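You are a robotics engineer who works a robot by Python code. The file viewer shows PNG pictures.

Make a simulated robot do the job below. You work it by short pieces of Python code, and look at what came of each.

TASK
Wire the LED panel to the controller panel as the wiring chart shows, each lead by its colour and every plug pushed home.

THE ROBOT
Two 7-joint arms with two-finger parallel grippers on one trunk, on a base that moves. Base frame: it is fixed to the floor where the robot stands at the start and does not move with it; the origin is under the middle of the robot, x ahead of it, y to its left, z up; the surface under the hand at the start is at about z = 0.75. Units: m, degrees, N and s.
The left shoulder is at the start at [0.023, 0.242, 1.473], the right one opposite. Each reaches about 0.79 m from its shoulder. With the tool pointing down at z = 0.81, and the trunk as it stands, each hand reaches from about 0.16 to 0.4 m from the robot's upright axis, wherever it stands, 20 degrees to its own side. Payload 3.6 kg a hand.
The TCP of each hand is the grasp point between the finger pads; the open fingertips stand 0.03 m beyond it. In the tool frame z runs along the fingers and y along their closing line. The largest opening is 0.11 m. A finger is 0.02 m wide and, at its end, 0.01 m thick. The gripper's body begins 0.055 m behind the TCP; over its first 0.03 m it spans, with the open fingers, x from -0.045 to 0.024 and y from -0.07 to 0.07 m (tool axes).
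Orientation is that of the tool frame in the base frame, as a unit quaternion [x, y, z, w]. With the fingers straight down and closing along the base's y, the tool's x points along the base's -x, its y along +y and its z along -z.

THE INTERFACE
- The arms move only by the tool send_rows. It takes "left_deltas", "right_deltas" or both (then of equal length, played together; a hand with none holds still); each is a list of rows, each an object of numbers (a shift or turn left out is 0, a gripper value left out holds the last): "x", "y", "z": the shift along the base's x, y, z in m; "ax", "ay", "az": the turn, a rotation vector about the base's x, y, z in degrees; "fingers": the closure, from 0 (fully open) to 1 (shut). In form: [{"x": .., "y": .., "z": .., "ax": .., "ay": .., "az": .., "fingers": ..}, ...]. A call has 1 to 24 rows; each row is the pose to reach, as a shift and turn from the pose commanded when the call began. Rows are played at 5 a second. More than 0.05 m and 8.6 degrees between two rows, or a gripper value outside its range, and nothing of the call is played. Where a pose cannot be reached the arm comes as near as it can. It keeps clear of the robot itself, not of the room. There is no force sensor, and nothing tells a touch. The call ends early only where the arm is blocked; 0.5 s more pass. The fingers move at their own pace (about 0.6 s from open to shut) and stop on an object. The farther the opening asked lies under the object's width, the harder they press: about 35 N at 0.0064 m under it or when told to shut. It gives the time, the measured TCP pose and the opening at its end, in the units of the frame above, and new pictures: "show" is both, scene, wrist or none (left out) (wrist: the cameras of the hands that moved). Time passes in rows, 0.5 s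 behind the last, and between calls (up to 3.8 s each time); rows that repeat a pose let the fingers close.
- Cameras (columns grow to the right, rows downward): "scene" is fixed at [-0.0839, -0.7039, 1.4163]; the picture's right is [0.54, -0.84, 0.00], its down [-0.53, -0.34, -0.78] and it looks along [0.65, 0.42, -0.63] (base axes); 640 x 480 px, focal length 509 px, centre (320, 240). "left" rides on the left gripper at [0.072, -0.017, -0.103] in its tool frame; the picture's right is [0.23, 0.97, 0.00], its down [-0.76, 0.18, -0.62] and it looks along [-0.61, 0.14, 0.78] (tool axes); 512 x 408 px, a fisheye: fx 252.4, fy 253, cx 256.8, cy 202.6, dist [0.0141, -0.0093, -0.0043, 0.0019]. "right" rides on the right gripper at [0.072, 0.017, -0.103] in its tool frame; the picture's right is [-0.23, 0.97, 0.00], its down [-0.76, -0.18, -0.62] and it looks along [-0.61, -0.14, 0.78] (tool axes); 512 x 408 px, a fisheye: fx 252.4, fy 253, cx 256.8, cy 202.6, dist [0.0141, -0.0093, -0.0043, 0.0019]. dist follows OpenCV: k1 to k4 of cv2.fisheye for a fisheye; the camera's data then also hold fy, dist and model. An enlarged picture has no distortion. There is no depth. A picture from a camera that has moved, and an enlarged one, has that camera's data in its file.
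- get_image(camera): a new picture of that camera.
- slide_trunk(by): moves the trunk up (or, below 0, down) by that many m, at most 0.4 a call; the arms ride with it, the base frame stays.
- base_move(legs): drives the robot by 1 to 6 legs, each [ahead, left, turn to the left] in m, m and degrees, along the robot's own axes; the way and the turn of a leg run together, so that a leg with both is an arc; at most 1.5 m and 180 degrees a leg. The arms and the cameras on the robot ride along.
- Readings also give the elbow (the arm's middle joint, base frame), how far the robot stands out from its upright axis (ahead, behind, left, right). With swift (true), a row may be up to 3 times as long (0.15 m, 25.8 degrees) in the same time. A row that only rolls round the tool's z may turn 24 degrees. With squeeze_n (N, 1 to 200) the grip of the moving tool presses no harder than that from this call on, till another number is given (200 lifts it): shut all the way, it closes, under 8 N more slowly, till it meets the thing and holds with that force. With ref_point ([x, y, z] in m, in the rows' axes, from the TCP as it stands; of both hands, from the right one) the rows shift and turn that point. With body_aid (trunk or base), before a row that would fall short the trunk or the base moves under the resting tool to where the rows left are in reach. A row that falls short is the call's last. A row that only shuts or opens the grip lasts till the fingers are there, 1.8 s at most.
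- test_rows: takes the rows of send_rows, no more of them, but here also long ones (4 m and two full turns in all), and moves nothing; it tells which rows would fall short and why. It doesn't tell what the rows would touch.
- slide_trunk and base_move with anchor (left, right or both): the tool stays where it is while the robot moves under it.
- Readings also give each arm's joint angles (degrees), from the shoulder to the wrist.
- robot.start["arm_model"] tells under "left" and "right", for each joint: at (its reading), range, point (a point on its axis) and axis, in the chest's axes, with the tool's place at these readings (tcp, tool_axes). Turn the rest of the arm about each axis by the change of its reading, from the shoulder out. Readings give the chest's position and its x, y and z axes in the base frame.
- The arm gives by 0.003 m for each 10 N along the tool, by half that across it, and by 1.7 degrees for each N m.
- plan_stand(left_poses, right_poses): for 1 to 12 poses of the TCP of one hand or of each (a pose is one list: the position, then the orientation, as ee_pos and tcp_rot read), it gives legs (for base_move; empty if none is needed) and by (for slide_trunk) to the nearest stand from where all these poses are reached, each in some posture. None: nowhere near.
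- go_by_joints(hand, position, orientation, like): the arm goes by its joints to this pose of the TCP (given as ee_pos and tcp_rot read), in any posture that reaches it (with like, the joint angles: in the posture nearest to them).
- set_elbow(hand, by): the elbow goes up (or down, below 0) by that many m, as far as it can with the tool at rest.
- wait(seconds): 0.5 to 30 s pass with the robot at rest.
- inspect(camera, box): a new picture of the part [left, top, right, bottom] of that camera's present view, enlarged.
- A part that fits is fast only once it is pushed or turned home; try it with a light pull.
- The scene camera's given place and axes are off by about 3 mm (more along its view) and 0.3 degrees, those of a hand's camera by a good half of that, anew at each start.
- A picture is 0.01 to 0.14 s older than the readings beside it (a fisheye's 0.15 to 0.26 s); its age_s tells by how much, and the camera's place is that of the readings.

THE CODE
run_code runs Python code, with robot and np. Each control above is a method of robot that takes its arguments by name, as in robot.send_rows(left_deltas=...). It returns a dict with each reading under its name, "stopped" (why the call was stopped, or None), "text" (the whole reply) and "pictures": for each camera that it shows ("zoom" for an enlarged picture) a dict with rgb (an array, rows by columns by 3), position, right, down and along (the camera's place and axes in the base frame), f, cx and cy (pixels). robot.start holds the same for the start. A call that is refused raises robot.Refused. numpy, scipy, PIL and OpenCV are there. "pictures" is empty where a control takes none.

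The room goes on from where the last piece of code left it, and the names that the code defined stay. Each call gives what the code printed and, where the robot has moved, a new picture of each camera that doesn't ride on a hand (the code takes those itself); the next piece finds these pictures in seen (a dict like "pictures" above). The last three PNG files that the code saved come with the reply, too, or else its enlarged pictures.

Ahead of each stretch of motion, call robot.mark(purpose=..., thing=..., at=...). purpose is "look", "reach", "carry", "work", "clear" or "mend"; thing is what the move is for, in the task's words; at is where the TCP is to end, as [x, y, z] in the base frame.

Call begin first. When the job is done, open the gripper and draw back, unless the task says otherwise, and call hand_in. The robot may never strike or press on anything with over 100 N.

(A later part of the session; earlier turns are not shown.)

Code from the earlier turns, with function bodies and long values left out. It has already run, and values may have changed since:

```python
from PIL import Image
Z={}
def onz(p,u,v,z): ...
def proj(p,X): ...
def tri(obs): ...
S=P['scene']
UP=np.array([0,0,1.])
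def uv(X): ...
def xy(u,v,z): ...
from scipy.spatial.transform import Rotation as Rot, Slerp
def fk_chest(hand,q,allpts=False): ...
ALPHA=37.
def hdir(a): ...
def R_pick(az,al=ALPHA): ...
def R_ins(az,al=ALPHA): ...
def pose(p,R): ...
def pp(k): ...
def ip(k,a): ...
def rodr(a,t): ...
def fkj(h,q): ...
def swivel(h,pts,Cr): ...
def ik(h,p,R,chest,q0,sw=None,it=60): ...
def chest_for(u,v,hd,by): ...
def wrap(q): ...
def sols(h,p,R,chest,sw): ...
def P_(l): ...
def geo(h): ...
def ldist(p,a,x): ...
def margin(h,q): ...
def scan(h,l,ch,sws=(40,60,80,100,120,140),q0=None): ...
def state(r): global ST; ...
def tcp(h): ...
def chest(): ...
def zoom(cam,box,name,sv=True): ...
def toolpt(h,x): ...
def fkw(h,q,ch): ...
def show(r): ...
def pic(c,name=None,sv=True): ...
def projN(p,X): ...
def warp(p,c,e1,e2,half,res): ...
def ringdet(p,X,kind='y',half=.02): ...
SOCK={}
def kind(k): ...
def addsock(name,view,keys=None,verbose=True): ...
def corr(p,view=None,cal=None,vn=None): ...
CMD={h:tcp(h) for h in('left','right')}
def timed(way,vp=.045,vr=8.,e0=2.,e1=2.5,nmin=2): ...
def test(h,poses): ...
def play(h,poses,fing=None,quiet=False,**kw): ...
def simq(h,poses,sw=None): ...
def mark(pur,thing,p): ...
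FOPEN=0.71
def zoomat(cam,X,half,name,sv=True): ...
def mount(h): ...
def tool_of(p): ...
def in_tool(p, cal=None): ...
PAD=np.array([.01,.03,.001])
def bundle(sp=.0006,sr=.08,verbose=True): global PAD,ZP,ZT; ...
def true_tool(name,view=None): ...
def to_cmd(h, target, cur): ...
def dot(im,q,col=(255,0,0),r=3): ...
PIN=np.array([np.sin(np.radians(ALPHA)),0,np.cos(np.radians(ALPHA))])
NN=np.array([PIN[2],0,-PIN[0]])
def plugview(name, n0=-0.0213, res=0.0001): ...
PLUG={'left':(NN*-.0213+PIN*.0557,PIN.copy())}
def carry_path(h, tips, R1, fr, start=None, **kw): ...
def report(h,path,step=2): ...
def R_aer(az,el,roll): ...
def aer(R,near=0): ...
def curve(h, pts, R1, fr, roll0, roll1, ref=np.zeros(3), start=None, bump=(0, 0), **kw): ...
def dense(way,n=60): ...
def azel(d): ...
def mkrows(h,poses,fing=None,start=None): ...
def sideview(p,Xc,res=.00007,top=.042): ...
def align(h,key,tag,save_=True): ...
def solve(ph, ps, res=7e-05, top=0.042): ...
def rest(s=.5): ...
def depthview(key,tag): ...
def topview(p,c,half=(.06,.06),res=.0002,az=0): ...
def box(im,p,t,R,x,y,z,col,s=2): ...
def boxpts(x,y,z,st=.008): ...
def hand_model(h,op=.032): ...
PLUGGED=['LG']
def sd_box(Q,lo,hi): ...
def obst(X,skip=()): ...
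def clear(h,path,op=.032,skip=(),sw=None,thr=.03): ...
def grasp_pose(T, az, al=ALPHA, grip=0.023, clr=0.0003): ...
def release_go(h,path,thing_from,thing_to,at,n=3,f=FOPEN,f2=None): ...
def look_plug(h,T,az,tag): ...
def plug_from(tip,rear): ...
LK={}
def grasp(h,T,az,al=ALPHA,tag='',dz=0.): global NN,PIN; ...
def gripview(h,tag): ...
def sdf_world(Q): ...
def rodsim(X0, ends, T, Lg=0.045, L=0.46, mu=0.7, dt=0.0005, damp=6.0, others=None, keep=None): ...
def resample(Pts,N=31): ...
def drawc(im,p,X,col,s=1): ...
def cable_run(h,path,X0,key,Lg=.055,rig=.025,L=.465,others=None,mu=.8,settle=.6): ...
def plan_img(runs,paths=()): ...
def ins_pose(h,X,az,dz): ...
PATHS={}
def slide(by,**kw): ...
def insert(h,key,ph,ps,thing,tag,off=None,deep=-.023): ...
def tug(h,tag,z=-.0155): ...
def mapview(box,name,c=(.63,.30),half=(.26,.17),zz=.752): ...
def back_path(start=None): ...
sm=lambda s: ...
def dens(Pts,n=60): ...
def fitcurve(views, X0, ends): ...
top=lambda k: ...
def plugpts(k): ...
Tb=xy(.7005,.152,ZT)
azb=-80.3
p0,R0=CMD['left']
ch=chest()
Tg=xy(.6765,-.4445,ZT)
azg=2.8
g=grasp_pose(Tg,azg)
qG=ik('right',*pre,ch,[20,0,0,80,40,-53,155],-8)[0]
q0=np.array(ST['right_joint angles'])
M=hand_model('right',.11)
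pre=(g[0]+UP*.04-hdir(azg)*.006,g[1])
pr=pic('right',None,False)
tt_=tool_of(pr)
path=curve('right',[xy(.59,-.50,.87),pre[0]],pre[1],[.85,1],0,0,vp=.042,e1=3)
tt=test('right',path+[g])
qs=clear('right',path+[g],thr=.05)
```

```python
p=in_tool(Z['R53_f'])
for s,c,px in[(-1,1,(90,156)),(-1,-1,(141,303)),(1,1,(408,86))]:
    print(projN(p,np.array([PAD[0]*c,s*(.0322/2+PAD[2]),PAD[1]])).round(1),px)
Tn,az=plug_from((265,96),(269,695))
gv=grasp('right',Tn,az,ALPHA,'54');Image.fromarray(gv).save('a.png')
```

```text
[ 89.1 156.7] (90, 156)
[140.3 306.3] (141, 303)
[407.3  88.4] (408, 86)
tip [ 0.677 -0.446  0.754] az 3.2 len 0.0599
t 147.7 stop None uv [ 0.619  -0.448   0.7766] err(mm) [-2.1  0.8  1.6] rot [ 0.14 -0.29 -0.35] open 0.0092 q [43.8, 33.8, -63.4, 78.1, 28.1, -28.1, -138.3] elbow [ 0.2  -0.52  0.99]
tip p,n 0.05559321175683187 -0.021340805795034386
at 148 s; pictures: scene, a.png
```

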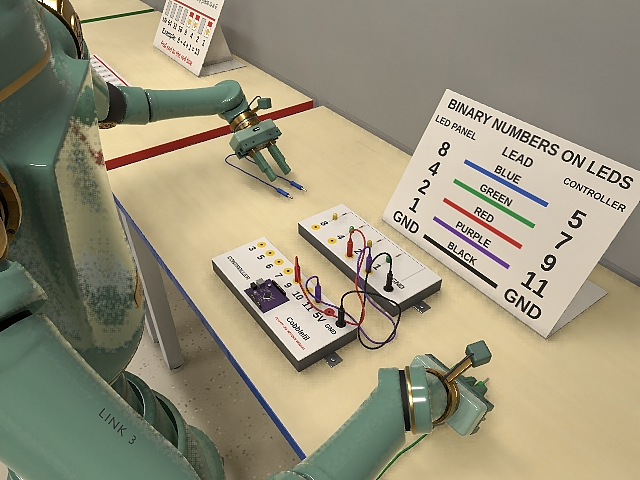

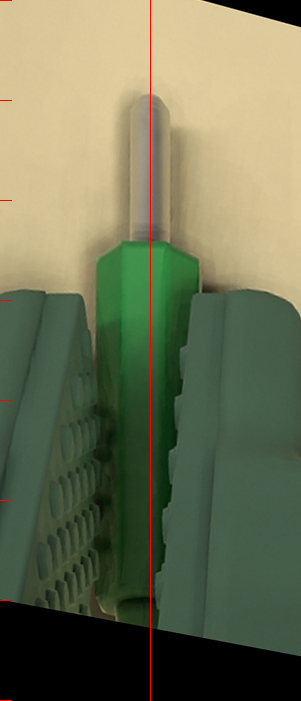

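```python
Sg=SOCK['C7'];Tt=PLUG['right'][0];T0=CMD['right'][0]+CMD['right'][1]@Tt
for azi,uu in[(-15,.485),(-10,.50),(-20,.50)]:
    hov=ins_pose('right',Sg,azi,.007)
    path=curve('right',[T0+xy(-.008,0,.03),xy(.60,-.43,.84),xy(.52,-.32,.87),xy(uu,-.17,.87),xy(uu+.015,-.085,.845)],hov[1],[0,.3,.68,.93,1],0,180,ref=Tt,vr=8.4,bump=(8,0),e1=2)
    p2=curve('right',[Sg+xy(-.004,0,.03),Sg+UP*.007],hov[1],[1,1],180,180,ref=Tt,vp=.025,e1=3,start=path[-1]);PATHS[azi]=(path,p2,hov)
    tt=test('right',path+p2);print(azi,len(path),tt[:300]);qs=clear('right',path+p2,op=.009,thr=.04,sw=40);print(qs[::4].astype(int).tolist())
```

```text
-15 26 right hand would fall short: row 12, 13, 14, 15 (row 12: the arm would meet the robot's body; short by 0.055 m and 14.0 degrees; another posture of the arm reaches the last pose; with body_aid the robot looks for a place from which the rows are in reach)
  clear: fing-C9 12mm@31, fing-table 16mm@0, fing-ctrl 32mm@31 | min joint margin [ 88  14  62  11 102  15   3]
[[29, 24, -34, 82, 41, -41, -169], [24, 29, -29, 102, 45, -60, -128], [22, 31, -29, 114, 46, -73, -84], [23, 31, -36, 126, 45, -89, -34], [30, 28, -51, 132, 44, -108, 21], [40, 16, -70, 131, 51, -133, 83], [45, -6, -84, 111, 59, -146, 135], [45, -9, -83, 98, 46, -129, 124]]
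-10 26 every row is in reach
  clear: fing-C9 12mm@30, fing-table 15mm@0, fing-ctrl 33mm@30 | min joint margin [ 87  16  63  11 108  25   3]
[[29, 24, -34, 82, 41, -41, -169], [24, 29, -28, 102, 46, -60, -130], [21, 31, -28, 114, 48, -72, -87], [22, 32, -34, 126, 47, -87, -38], [29, 29, -49, 133, 45, -104, 15], [39, 17, -68, 130, 50, -126, 74], [45, -4, -82, 110, 53, -137, 122], [44, -7, -83, 98, 41, -120, 114]]
-20 27 every row is in reach
  clear: fing-C9 12mm@31, fing-table 15mm@0, fing-ctrl 31mm@31 | min joint margin [ 88  12  62  12 101  13   3]
[[29, 24, -34, 82, 41, -41, -169], [24, 29, -29, 102, 44, -60, -128], [22, 31, -30, 114, 44, -73, -84], [23, 31, -36, 125, 43, -88, -36], [30, 28, -50, 132, 43, -108, 17], [39, 17, -67, 130, 50, -131, 75], [46, -3, -80, 113, 63, -151, 134], [46, -11, -84, 96, 50, -135, 132]]
at 148 s; pictures: scene
```

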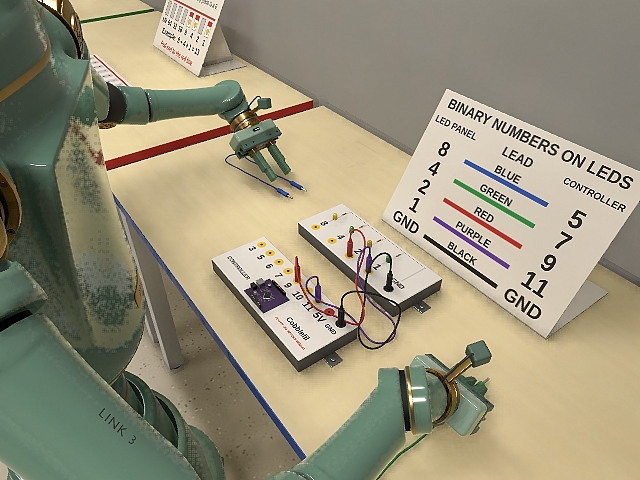

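```python
hov=ins_pose('right',Sg,-12,.007)
path=curve('right',[T0+xy(-.008,0,.03),xy(.60,-.43,.84),xy(.53,-.32,.875),xy(.512,-.17,.878),xy(.52,-.095,.862),Sg+xy(-.004,0,.035),Sg+UP*.007],hov[1],[0,.32,.7,.95,1,1,1],0,180,ref=Tt,vr=8.5,bump=(6,0),e1=3.5)
tt=test('right',path);t2=test('right',path[:24]);print(len(path),tt,t2);qs=clear('right',path,op=.009,thr=.04,sw=40)
print([uv(p+R@Tt).round(3).tolist() for p,R in path[19:]])
if tt.startswith('every') and t2.startswith('every'):
    mark('carry','green lead, first plug to controller 7',hov[0])
    r=play('right',path[:23]);rest_=path[23:];pic('right','R55');zoom('scene',[250,200,520,420],'S55')
```

```text
28 every row is in reach every row is in reach
  clear: fing-C9 12mm@27, fing-table 16mm@0, fing-ctrl 33mm@27 | min joint margin [ 88  15  63  13 104  20   3]
[[0.517, -0.252, 0.877], [0.515, -0.226, 0.878], [0.513, -0.197, 0.878], [0.512, -0.165, 0.878], [0.514, -0.12, 0.871], [0.527, -0.087, 0.848], [0.536, -0.081, 0.816], [0.54, -0.08, 0.796], [0.54, -0.081, 0.789]]
t 153.5 stop None uv [ 0.4902 -0.1579  0.9341] err(mm) [-0.2  0.9  1. ] rot [-0.14 -0.02  0.12] open 0.0092 q [21.1, -6.8, -57.4, 121.5, 30.7, -135.4, 78.8] elbow [ 0.2  -0.29  0.9 ]
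at 153 s; pictures: scene, R55.png, S55.png
```

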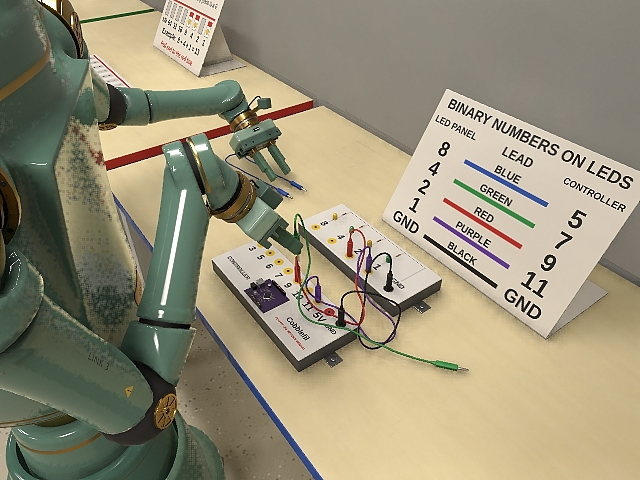

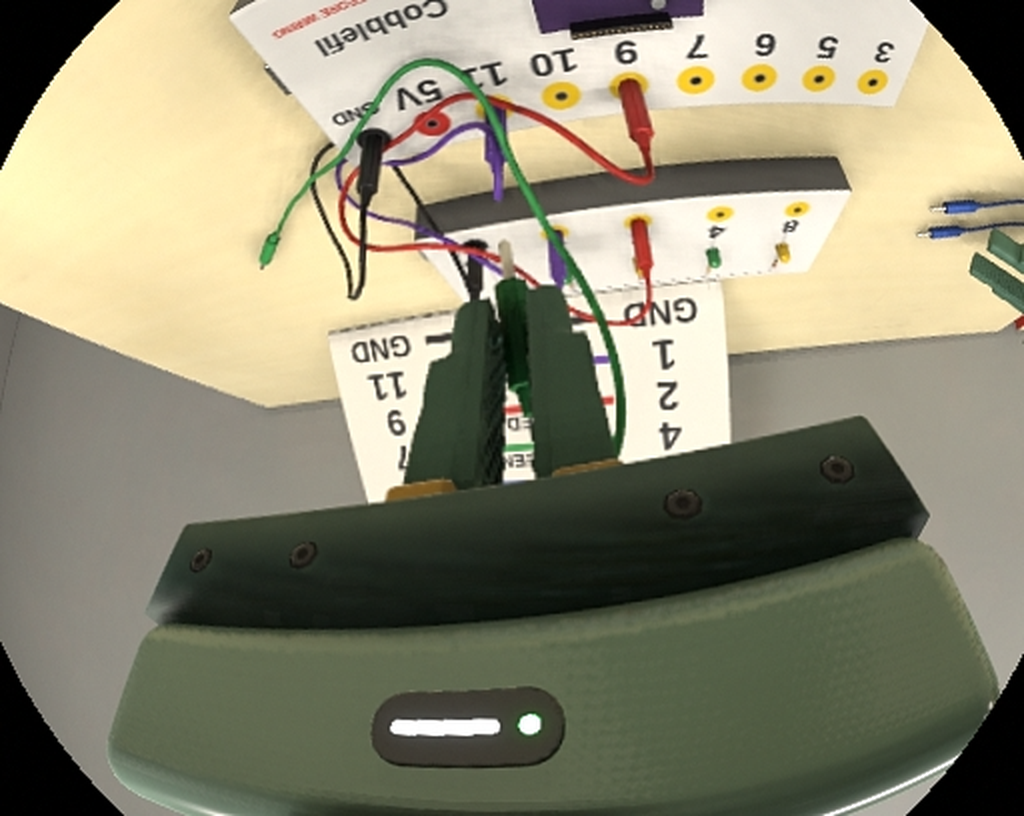

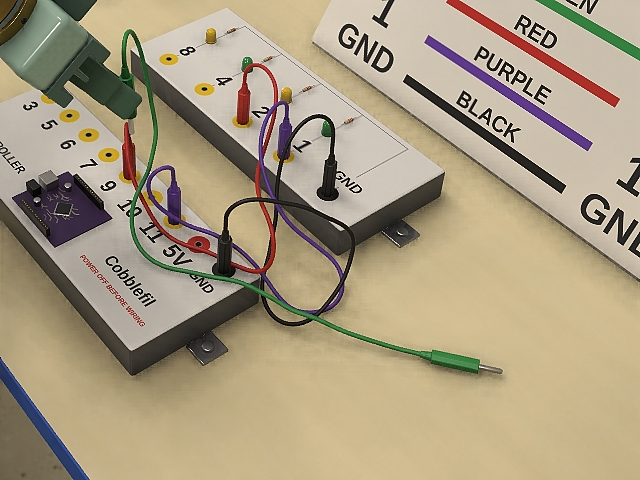

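```python
path=curve('right',[xy(.52,-.097,.862),Sg+xy(-.004,0,.035),Sg+UP*.007],hov[1],[1,1,1],180,180,ref=Tt,vp=.032,e1=3.5)
tt=test('right',path);print(len(path),tt)
if tt.startswith('every'):
    r=play('right',path);rest();align('right','C7','56');zoom('scene',[250,200,520,420],'S56b');pic('right','R56')
```

```text
8 every row is in reach
t 155.8 stop None uv [ 0.5175 -0.0759  0.8464] err(mm) [-2.1  0.2  2.3] rot [-0.21 -0.04 -0.02] open 0.0092 q [36.1, -8.5, -78.1, 95.1, 31.0, -117.5, 107.2] elbow [ 0.26 -0.3   0.94]
ring (np.float64(8.9), np.float64(0.05), array([-0.2 , -1.25,  0.  ]))
predicted tip offset uv mm [-0.66 -0.13  8.5 ] axis [ 0.0011 -0.0049 -1.    ] lateral hand/scene [0.34, -0.5]
at 156 s; pictures: scene, al.png, S56b.png, R56.png
```

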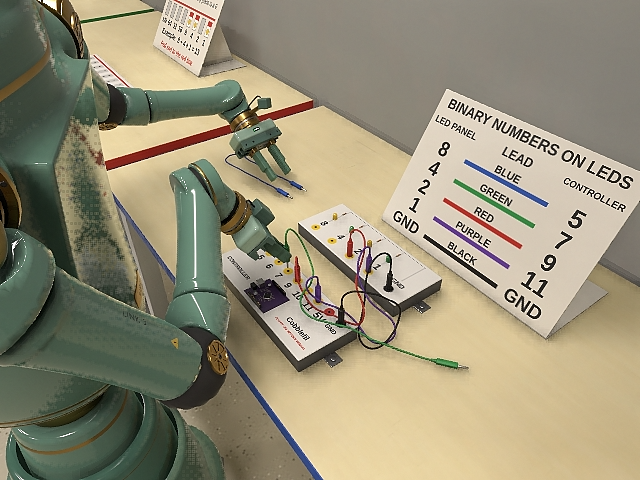

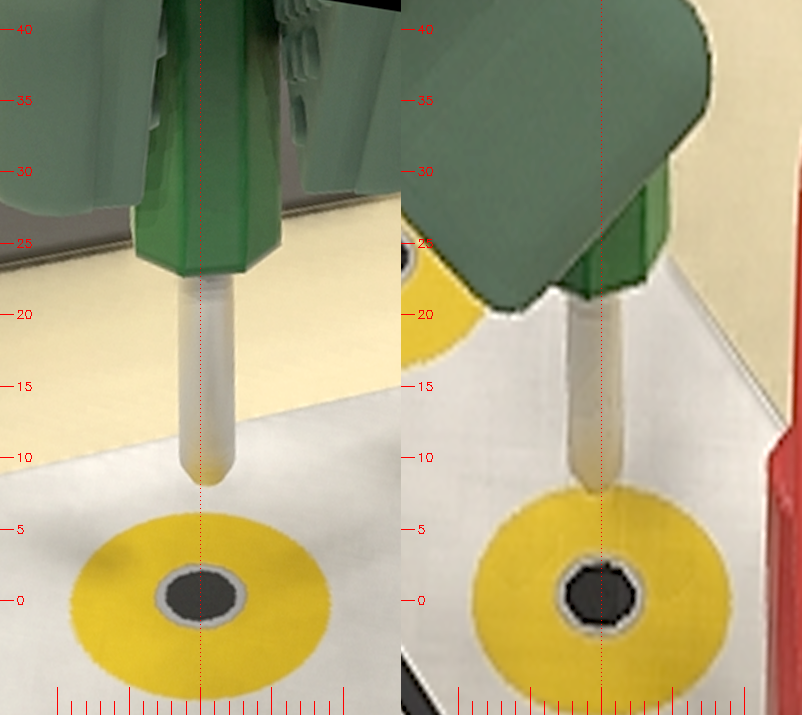

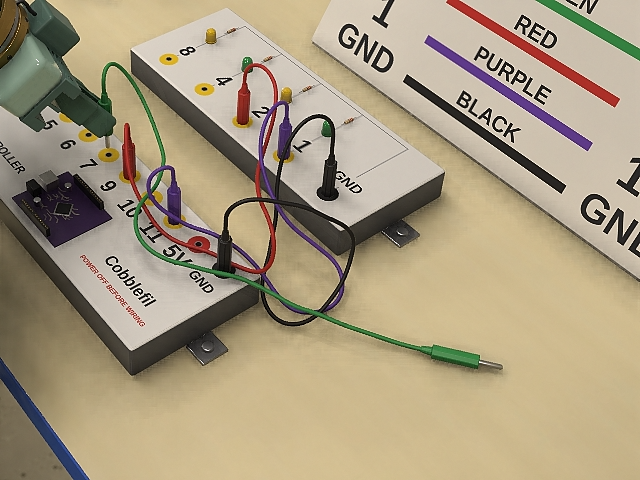

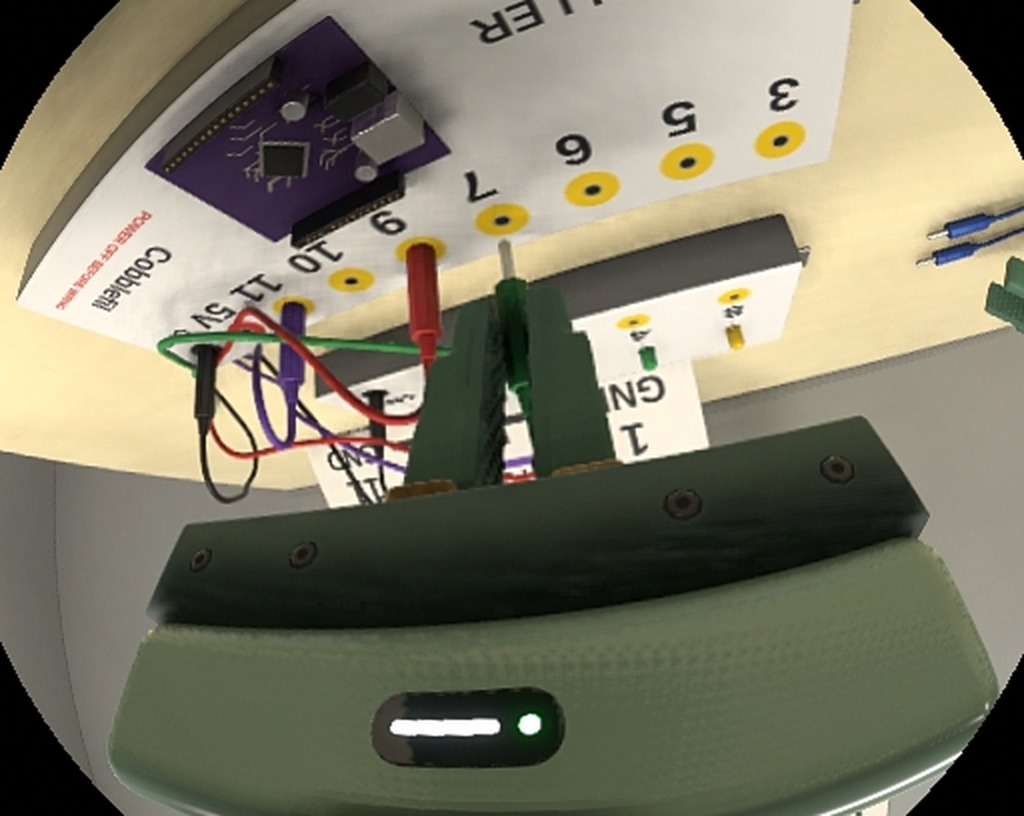

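```python
insert('right','C7',(207,486),(596,494),'green lead, first plug into controller 7','57')
e=uv(tcp('right')[0]-CMD['right'][0])
if e[2]<.0115: tug('right','57')
mapview([330,290,540,480],'S57m',c=(.56,-.36),half=(.2,.2))
z=zoom('scene',[400,325,506,405],'S57p',False);p=corr(z);c=onz(corr({**S,'cam':'scene'}),449,365,ZT);print(uv(c))
im,G=warp(p,c,np.cross(hdir(-52),UP),-hdir(-52),(.025,.04),.0001);Image.fromarray(im).save('a.png');LK['G']=G
```

```text
offset [-0.59 -0.34  8.7 ] [0.04, 0.04]
t 158.6 stop None uv [ 0.5182 -0.0751  0.8207] err(mm) [-1.9  0.7  8.3] rot [-0.18 -0.4  -0.02] open 0.0092 q [36.3, -7.7, -80.7, 91.2, 27.6, -111.2, 107.2] elbow [ 0.26 -0.31  0.93]
t 159.4 stop None uv [ 0.5189 -0.0754  0.8211] err(mm) [-1.3  0.4  1.2] rot [-0.14  0.37  0.05] open 0.0092 q [36.8, -7.6, -80.6, 91.4, 29.2, -111.8, 107.5] elbow [ 0.27 -0.3   0.94]
[ 0.6443 -0.3913  0.754 ]
at 159 s; pictures: scene, in.png, map.png, a.png
```

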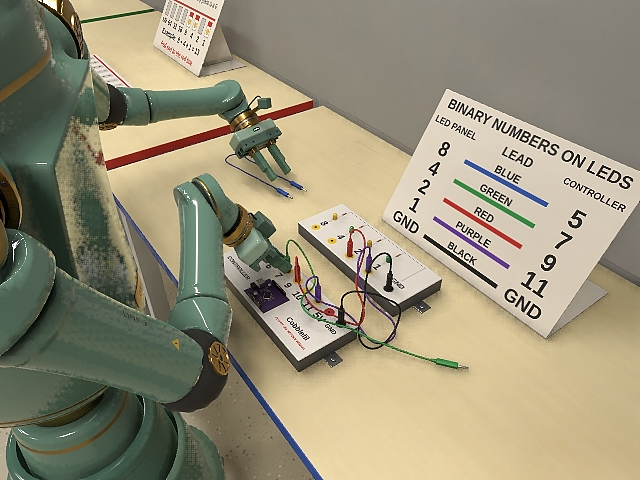

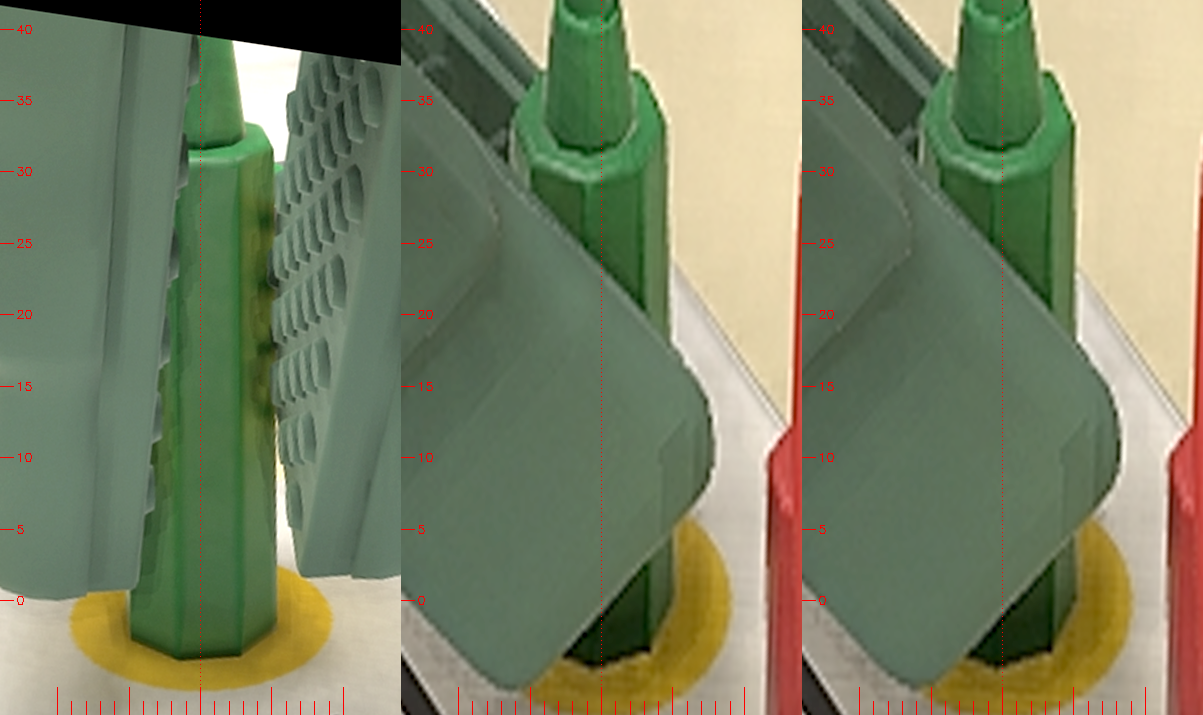

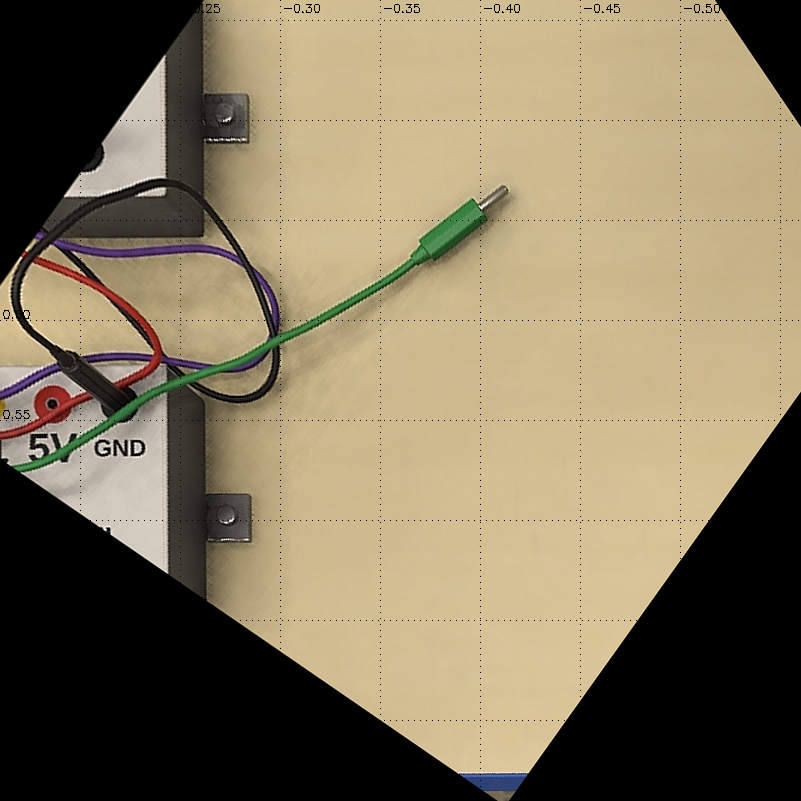

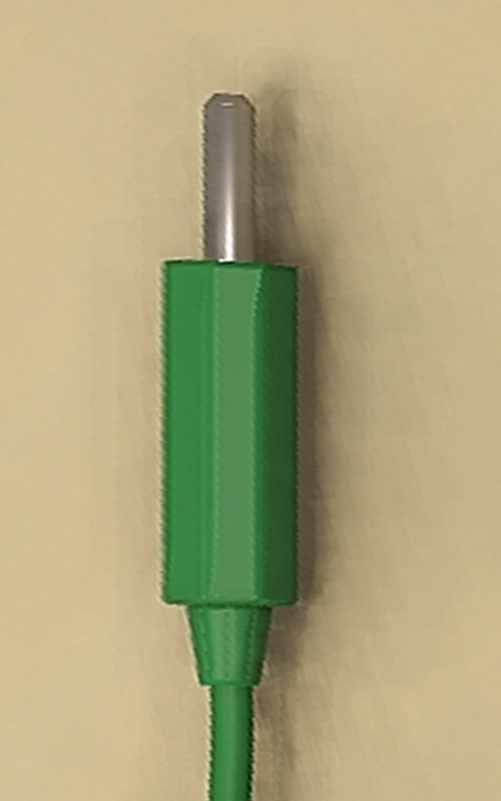

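```python
Tn,az=plug_from((228,94),(231,685));p0,R0=CMD['right'];print(PLUGGED)
keep=PLUG['right']
for al in(40,43,46):
    g=grasp_pose(Tn,az,al);pre=(g[0]+UP*.04-hdir(az)*.002,g[1])
    path=curve('right',[p0-R0[:,2]*.04+UP*.012,xy(.505,-.17,.925),xy(.58,-.33,.90),pre[0]],pre[1],[0.0,.25,.8,1],180,0,vr=8.5,vp=.042,bump=(15,0));PATHS[al]=(path,g)
    a=np.radians(al);pin=np.array([np.sin(a),0,np.cos(a)]);PLUG['right']=(g[1].T@(Tn-g[0]),pin)
    tt=test('right',path+[g]);print(al,len(path),tt[:250]);qs=clear('right',path+[g],op=.024,thr=.045,sw=40)
    for azi in(5,0,-8):
        h_=ins_pose('right',SOCK['L4'],azi,-.016);M=hand_model('right',.02);o={}
        for k,v in M.items():
            for n,d in obst(h_[0]+v@h_[1].T).items():
                if d.min()<.04: o[k+'-'+n]=int(d.min()*1000)
        print('    L4',azi,o,[ik('right',*h_,chest(),[40,-10,-70,70,30,-80,80],sw)[0].round(0)[[1,3,6]].tolist() for sw in(30,60,90)])
PLUG['right']=keep
```

```text
tip [ 0.6649 -0.4141  0.754 ] az -51.7 len 0.0591
['LG', 'CG', 'C11', 'L1', 'L2', 'C9', 'C7']
40 22 every row is in reach
  clear: fing-table -0mm@22, fing-C7 6mm@0, fing-C9 9mm@0, fing-ctrl 19mm@0, body-ledp 20mm@22, wrist-CG 21mm@22, fore-CG 23mm@22, neck-CG 24mm@22, body-table 32mm@22, body-ctrl 34mm@22, neck-ctrl 43mm@22 | min joint margin [107  16  61  24 111  26  50]
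    L4 5 {'fing-ledp': 9, 'fing-L2': 24, 'cam-ctrl': 35, 'cam-C7': 29} [[-17.0, 66.0, 69.0], [-14.0, 66.0, 86.0], [-17.0, 66.0, 101.0]]
    L4 0 {'fing-ledp': 9, 'fing-L2': 25, 'cam-ctrl': 39, 'cam-C7': 36} [[-19.0, 64.0, 75.0], [-16.0, 64.0, 92.0], [-19.0, 64.0, 107.0]]
    L4 -8 {'fing-ledp': 9, 'fing-L2': 28} [[-22.0, 59.0, 86.0], [-20.0, 59.0, 102.0], [-23.0, 59.0, 114.0]]
43 22 every row is in reach
  clear: fing-table -0mm@22, fing-C7 6mm@0, fing-C9 8mm@0, fing-ctrl 19mm@0, body-ledp 24mm@22, wrist-CG 30mm@22, fore-CG 32mm@22, neck-CG 34mm@22, body-table 37mm@22, body-ctrl 40mm@22 | min joint margin [108  16  61  24 110  26  50]
    L4 5 {'fing-ledp': 9, 'fing-L2': 24, 'cam-ctrl': 27, 'cam-C7': 26} [[-16.0, 68.0, 70.0], [-13.0, 68.0, 88.0], [-16.0, 68.0, 105.0]]
    L4 0 {'fing-ledp': 9, 'fing-L2': 26, 'body-C9': 39, 'body-C7': 39, 'cam-ctrl': 32, 'cam-C7': 33} [[-18.0, 65.0, 77.0], [-15.0, 65.0, 95.0], [-19.0, 65.0, 110.0]]
    L4 -8 {'fing-ledp': 9, 'fing-L2': 28, 'body-C9': 36, 'body-C7': 35} [[-22.0, 60.0, 87.0], [-20.0, 60.0, 104.0], [-23.0, 60.0, 117.0]]
46 22 every row is in reach
  clear: fing-table -0mm@22, fing-C7 6mm@0, fing-C9 8mm@0, fing-ctrl 19mm@0, body-ledp 27mm@22, wrist-CG 40mm@22, body-table 42mm@22, fore-CG 42mm@22, neck-CG 42mm@22 | min joint margin [108  16  61  24 109  26  50]
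    L4 5 {'fing-ledp': 8, 'fing-L2': 24, 'body-C9': 37, 'body-C7': 35, 'cam-ctrl': 19, 'cam-C7': 23} [[-15.0, 69.0, 71.0], [-12.0, 69.0, 91.0], [-16.0, 69.0, 109.0]]
    L4 0 {'fing-ledp': 8, 'fing-L2': 26, 'body-C9': 34, 'body-C7': 34, 'cam-ctrl': 26, 'cam-C7': 31} [[-17.0, 66.0, 78.0], [-15.0, 66.0, 97.0], [-18.0, 66.0, 114.0]]
    L4 -8 {'fing-ledp': 8, 'fing-L2': 29, 'body-C9': 31, 'body-C7': 31, 'cam-ctrl': 32} [[-21.0, 61.0, 89.0], [-19.0, 61.0, 106.0], [-23.0, 61.0, 121.0]]
at 159 s; pictures: scene
```

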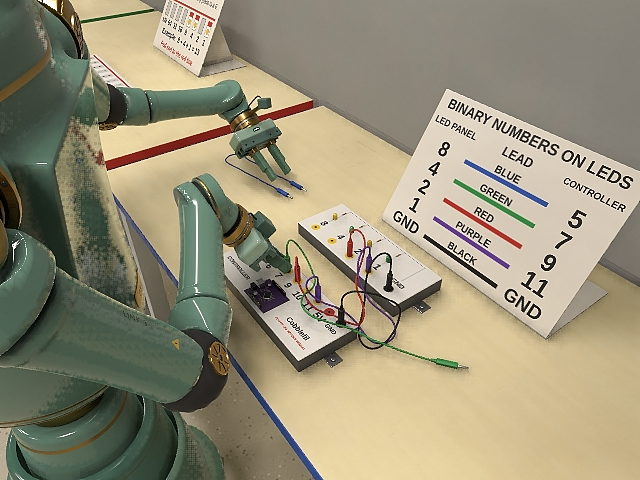

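```python
AL2=44.;g=grasp_pose(Tn,az,AL2);pre=(g[0]+UP*.04-hdir(az)*.002,g[1])
path=curve('right',[p0-R0[:,2]*.03+UP*.012,xy(.505,-.09,.905),xy(.515,-.19,.925),xy(.585,-.33,.90),pre[0]],pre[1],[0.0,.06,.3,.8,1],180,0,vr=8.5,vp=.042,bump=(15,0))
tt=test('right',path+[g]);print(len(path),tt);qs=clear('right',path+[g],op=.018,thr=.04,sw=40);print([uv(p).round(3).tolist() for p,R in path[:7]])
if tt.startswith('every'):
    r=release_go('right',path,'green lead, first plug','green lead, second plug',g[0],f=.84,f2=[.84]*4+[FOPEN]*(len(path)-7))
    look_plug('right',Tn,az,'58');pic('right','R58')
```

```text
22 every row is in reach
  clear: fing-table -0mm@22, fing-C7 3mm@0, fing-C9 11mm@0, fing-ctrl 19mm@0, body-ledp 25mm@22, wrist-CG 33mm@22, fore-CG 35mm@22, neck-CG 37mm@22, body-table 39mm@22 | min joint margin [108  16  61  24 111  28  53]
[[0.512, -0.073, 0.833], [0.502, -0.073, 0.866], [0.504, -0.087, 0.902], [0.506, -0.103, 0.911], [0.507, -0.122, 0.917], [0.507, -0.143, 0.921], [0.509, -0.163, 0.924]]
t 165.0 stop None uv [ 0.6309 -0.3703  0.8194] err(mm) [0.4 0.2 2. ] rot [ 0.04 -0.11  0.11] open 0.032 q [73.7, 10.3, -103.2, 74.9, 54.8, -98.4, -36.9] elbow [ 0.35 -0.44  1.07]
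at 166 s; pictures: scene, pl.png, R58.png
```

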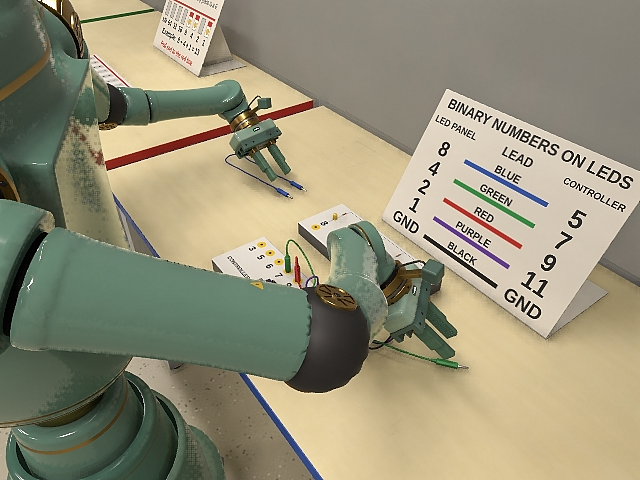

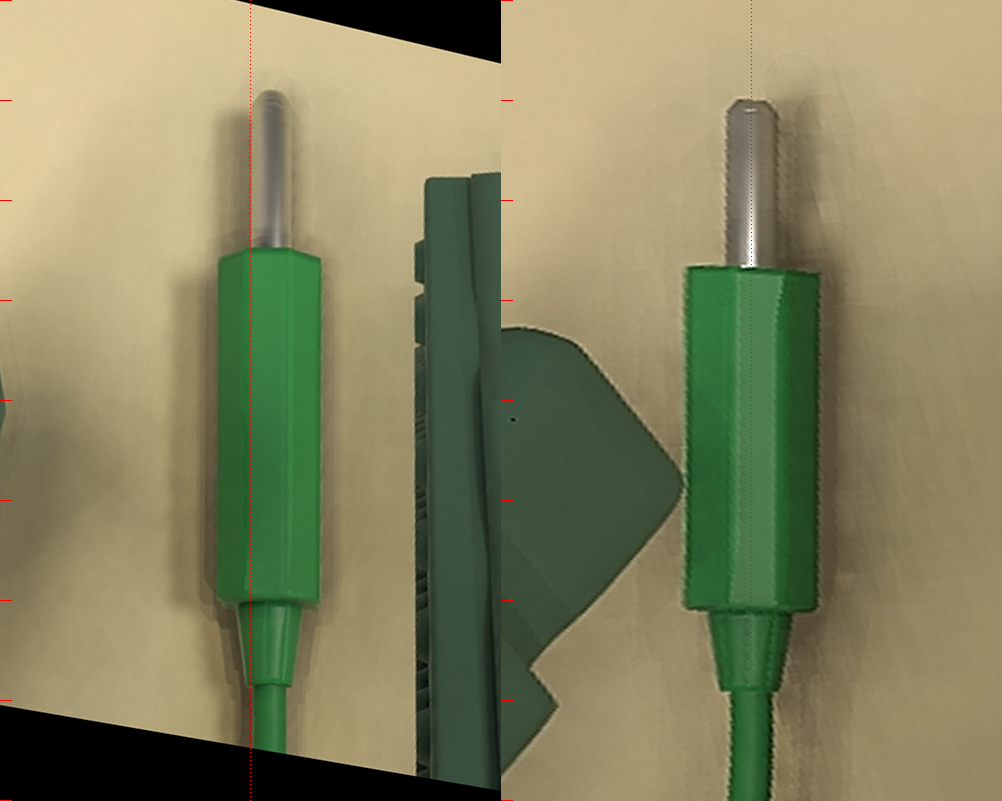

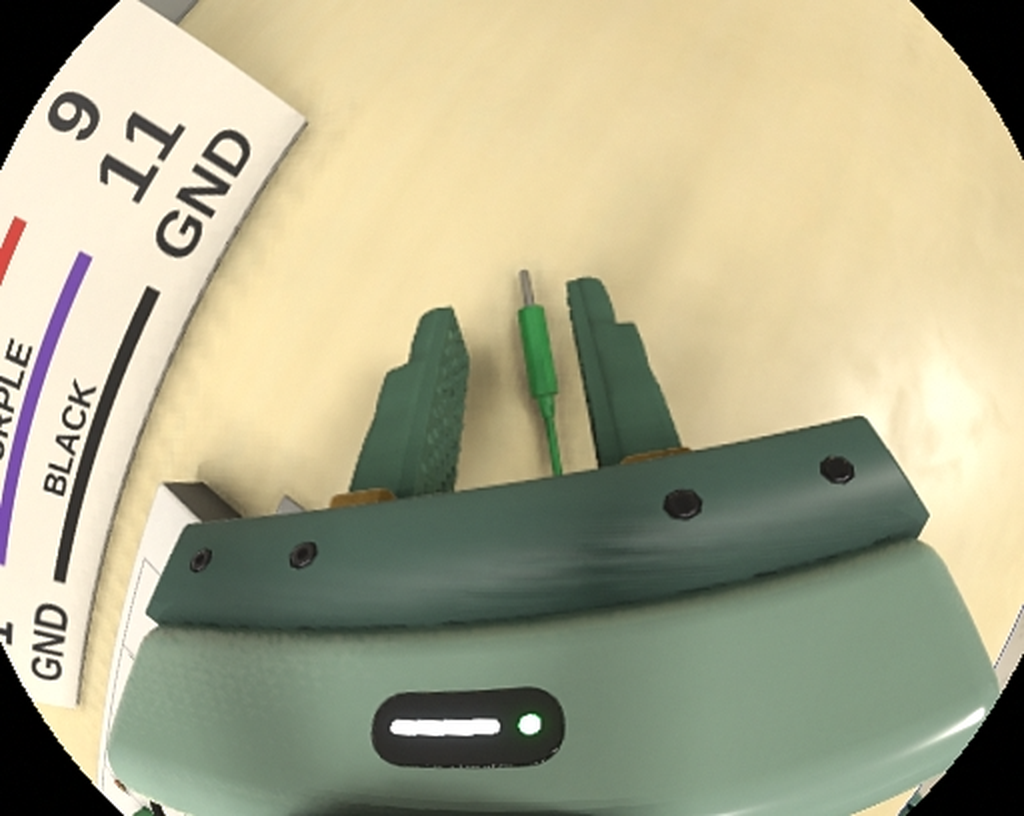

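```python
Tn,az=plug_from((271,90),(268,686))
gv=grasp('right',Tn,az,AL2,'59',dz=-.0005);Image.fromarray(gv).save('a.png')
Sg=SOCK['L4'];Tt=PLUG['right'][0];T0=CMD['right'][0]+CMD['right'][1]@Tt
hov=ins_pose('right',Sg,2,.006)
path=curve('right',[T0+xy(0,0,.05),xy(.645,-.385,.89),xy(.61,-.27,.95),xy(.625,-.13,.945),xy(.657,-.06,.885)],hov[1],[0,.22,.6,.92,1],0,180,ref=Tt,vr=8.5,bump=(12,0),e1=2.5)
p2=curve('right',[Sg+UP*.006],hov[1],[1],180,180,ref=Tt,vp=.028,e1=3.5,start=path[-1])
tt=test('right',path+p2+[ins_pose('right',Sg,2,-.024)]);print(len(path),tt,ST['right_opening']);qs=clear('right',path+p2,op=.009,thr=.04,sw=60);print(qs[::4].astype(int).tolist())
```

```text
tip [ 0.6639 -0.4162  0.754 ] az -52.0 len 0.0596
t 167.3 stop None uv [ 0.6312 -0.3737  0.7768] err(mm) [-0.6  0.2  0.6] rot [-0.02 -0.1   0.2 ] open 0.0093 q [70.1, 7.5, -105.3, 66.5, 49.7, -91.2, -38.6] elbow [ 0.35 -0.42  1.05]
tip p,n 0.05346948268895839 -0.023333149117156452
22 every row is in reach 0.0093
  clear: fing-table 15mm@0, fing-ledp 31mm@27, fing-L2 36mm@27, body-ledp 37mm@0 | min joint margin [101  10  57  27 104  48  76]
[[55, 8, -77, 69, 32, -99, -54], [59, 19, -72, 99, 45, -111, -30], [62, 21, -70, 113, 54, -113, 2], [65, 16, -72, 117, 60, -116, 40], [68, 6, -75, 110, 60, -114, 75], [67, -10, -83, 86, 48, -98, 96], [62, -12, -88, 76, 38, -86, 94]]
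at 167 s; pictures: scene, a.png
```

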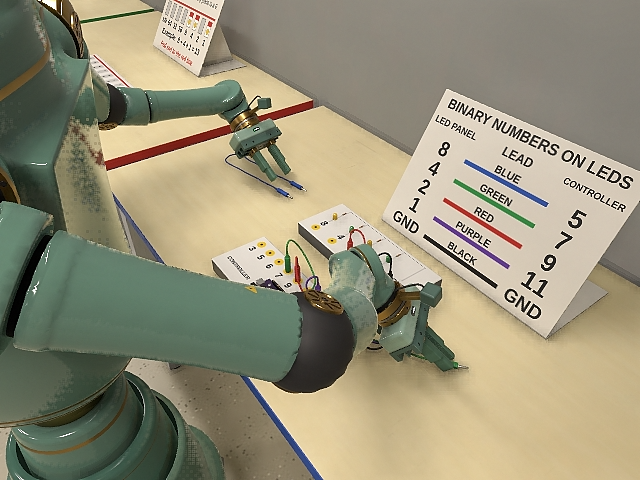

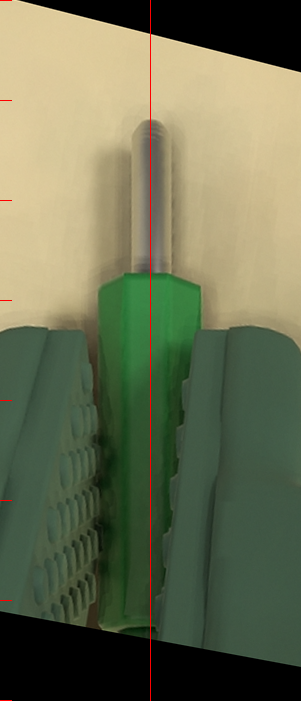

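```python
PLUG['right']=(NN*-.0233+PIN*.0530,PIN.copy());Tt=PLUG['right'][0]
mark('carry','green lead, second plug to LED panel 4',hov[0])
r=play('right',path);pic('right','R60');zoom('scene',[250,190,470,380],'S60');None
```

```text
t 172.2 stop None uv [ 0.6328 -0.0606  0.9404] err(mm) [-0.9  0.2  1.9] rot [ 0.08 -0.06  0.18] open 0.0093 q [56.6, -13.6, -73.5, 84.1, 38.7, -99.8, 87.2] elbow [ 0.35 -0.3   1.01]
at 172 s; pictures: scene, R60.png, S60.png
```

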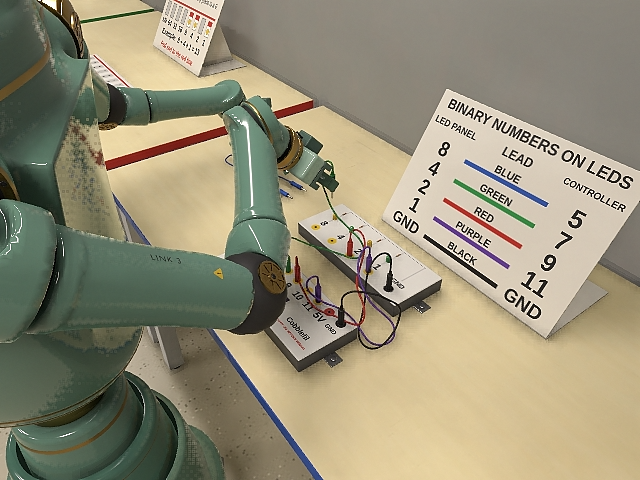

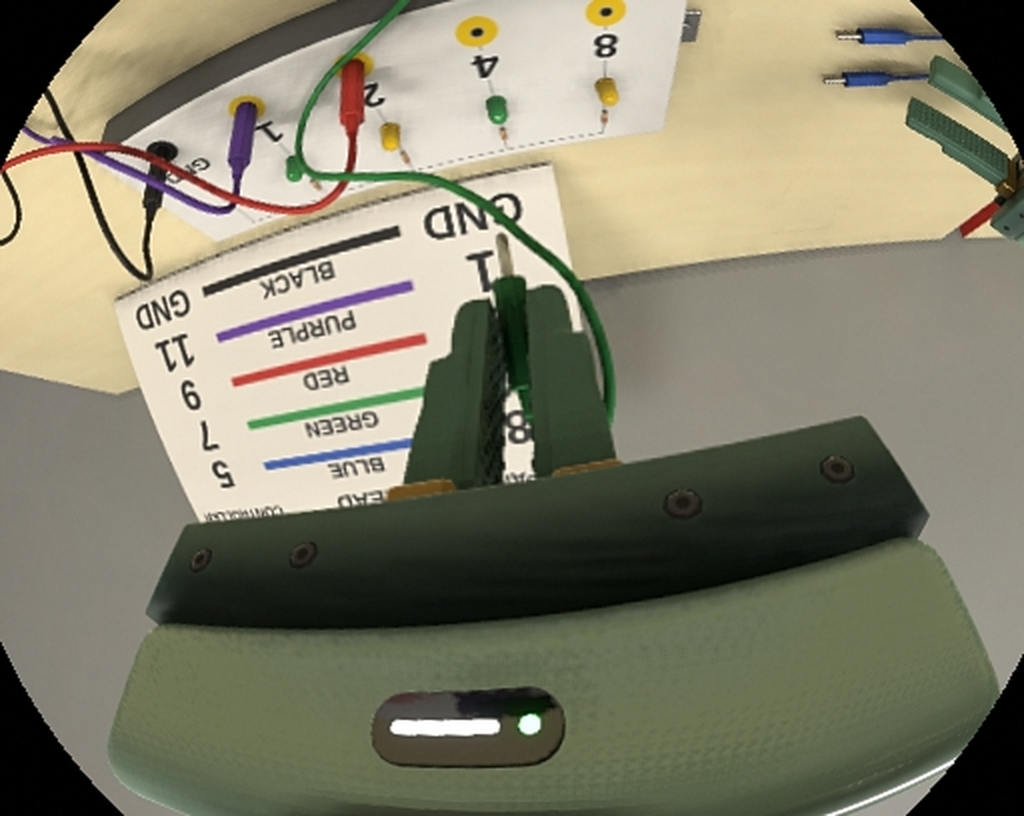

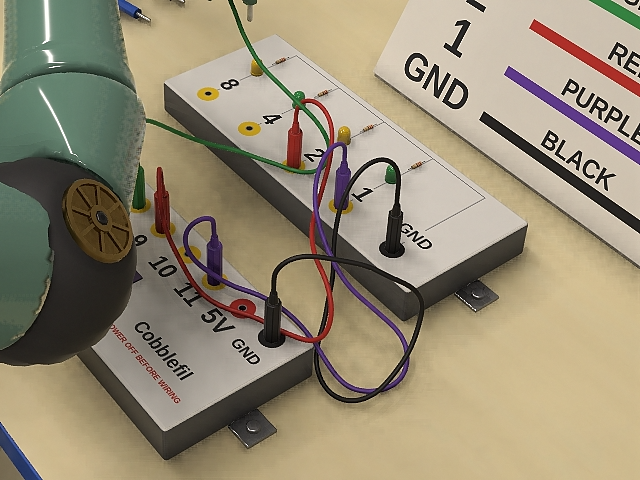

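```python
hov=ins_pose('right',Sg+xy(.0005,.0003,0),2,.006)
p2=curve('right',[Sg+xy(.0005,.0003,.006)],hov[1],[1],180,180,ref=Tt,vp=.026,e1=3.5)
r=play('right',p2);rest();align('right','L4','61');pic('right','R61');zoom('scene',[260,180,420,320],'S61b');None
```

```text
t 173.8 stop None uv [ 0.6362 -0.0567  0.8419] err(mm) [-1.1 -0.2  1.4] rot [ 0.08 -0.06  0.18] open 0.0093 q [53.6, -13.5, -83.4, 70.9, 28.1, -80.5, 87.5] elbow [ 0.34 -0.3   1.  ]
ring (np.float64(8.9), np.float64(0.05), array([-0.61, -0.31,  0.  ]))
predicted tip offset uv mm [-1.19 -0.17  7.35] axis [ 0.0009  0.0013 -1.    ] lateral hand/scene [0.26, -0.84]
at 174 s; pictures: scene, al.png, R61.png, S61b.png
```

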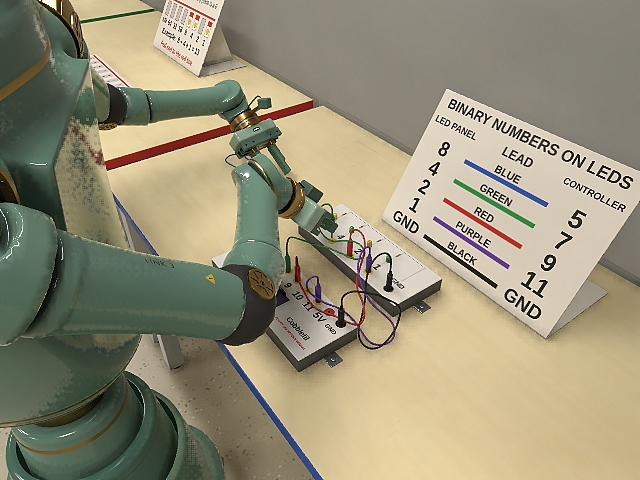

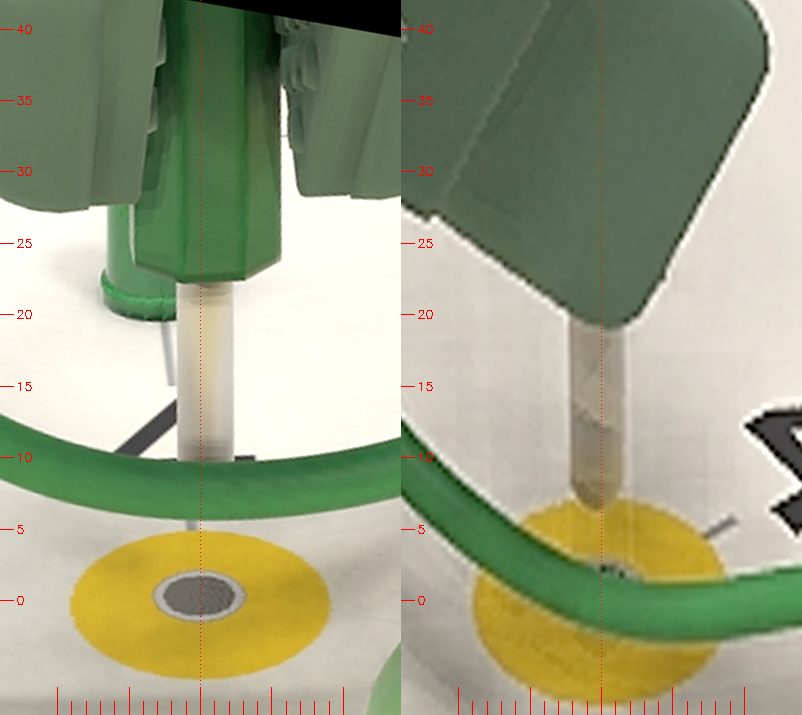

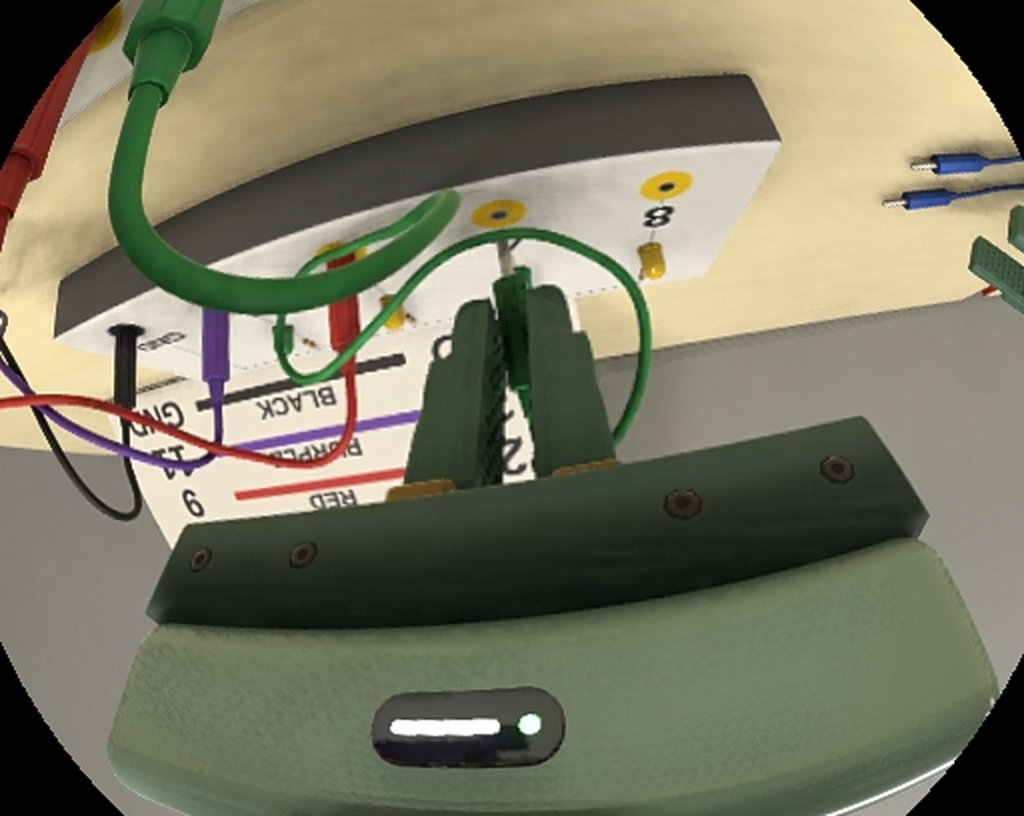

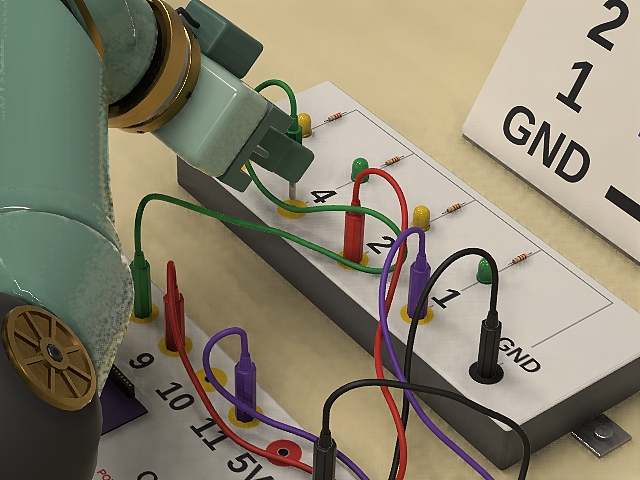

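```python
insert('right','L4',(205,506),(596,510),'green lead, second plug into LED panel 4','62')
e=uv(tcp('right')[0]-CMD['right'][0])
if e[2]<.0115: tug('right','62')
pic('right','R62');zoom('scene',[260,180,420,320],'S62c');None
```

```text
offset [-0.65 -0.27  7.26] [0.07, 0.07]
t 176.6 stop None uv [ 0.6358 -0.0568  0.8163] err(mm) [-2.2 -0.6  6. ] rot [-0.05 -0.5   0.08] open 0.0093 q [52.3, -14.4, -85.2, 65.9, 24.2, -75.1, 87.6] elbow [ 0.33 -0.29  0.99]
t 177.3 stop None uv [ 0.6363 -0.0569  0.8166] err(mm) [-1.6 -0.7 -1.2] rot [-0.02  0.13  0.02] open 0.0093 q [52.3, -14.3, -84.7, 66.3, 25.2, -75.8, 87.0] elbow [ 0.34 -0.29  0.99]
at 177 s; pictures: scene, in.png, R62.png, S62c.png
```

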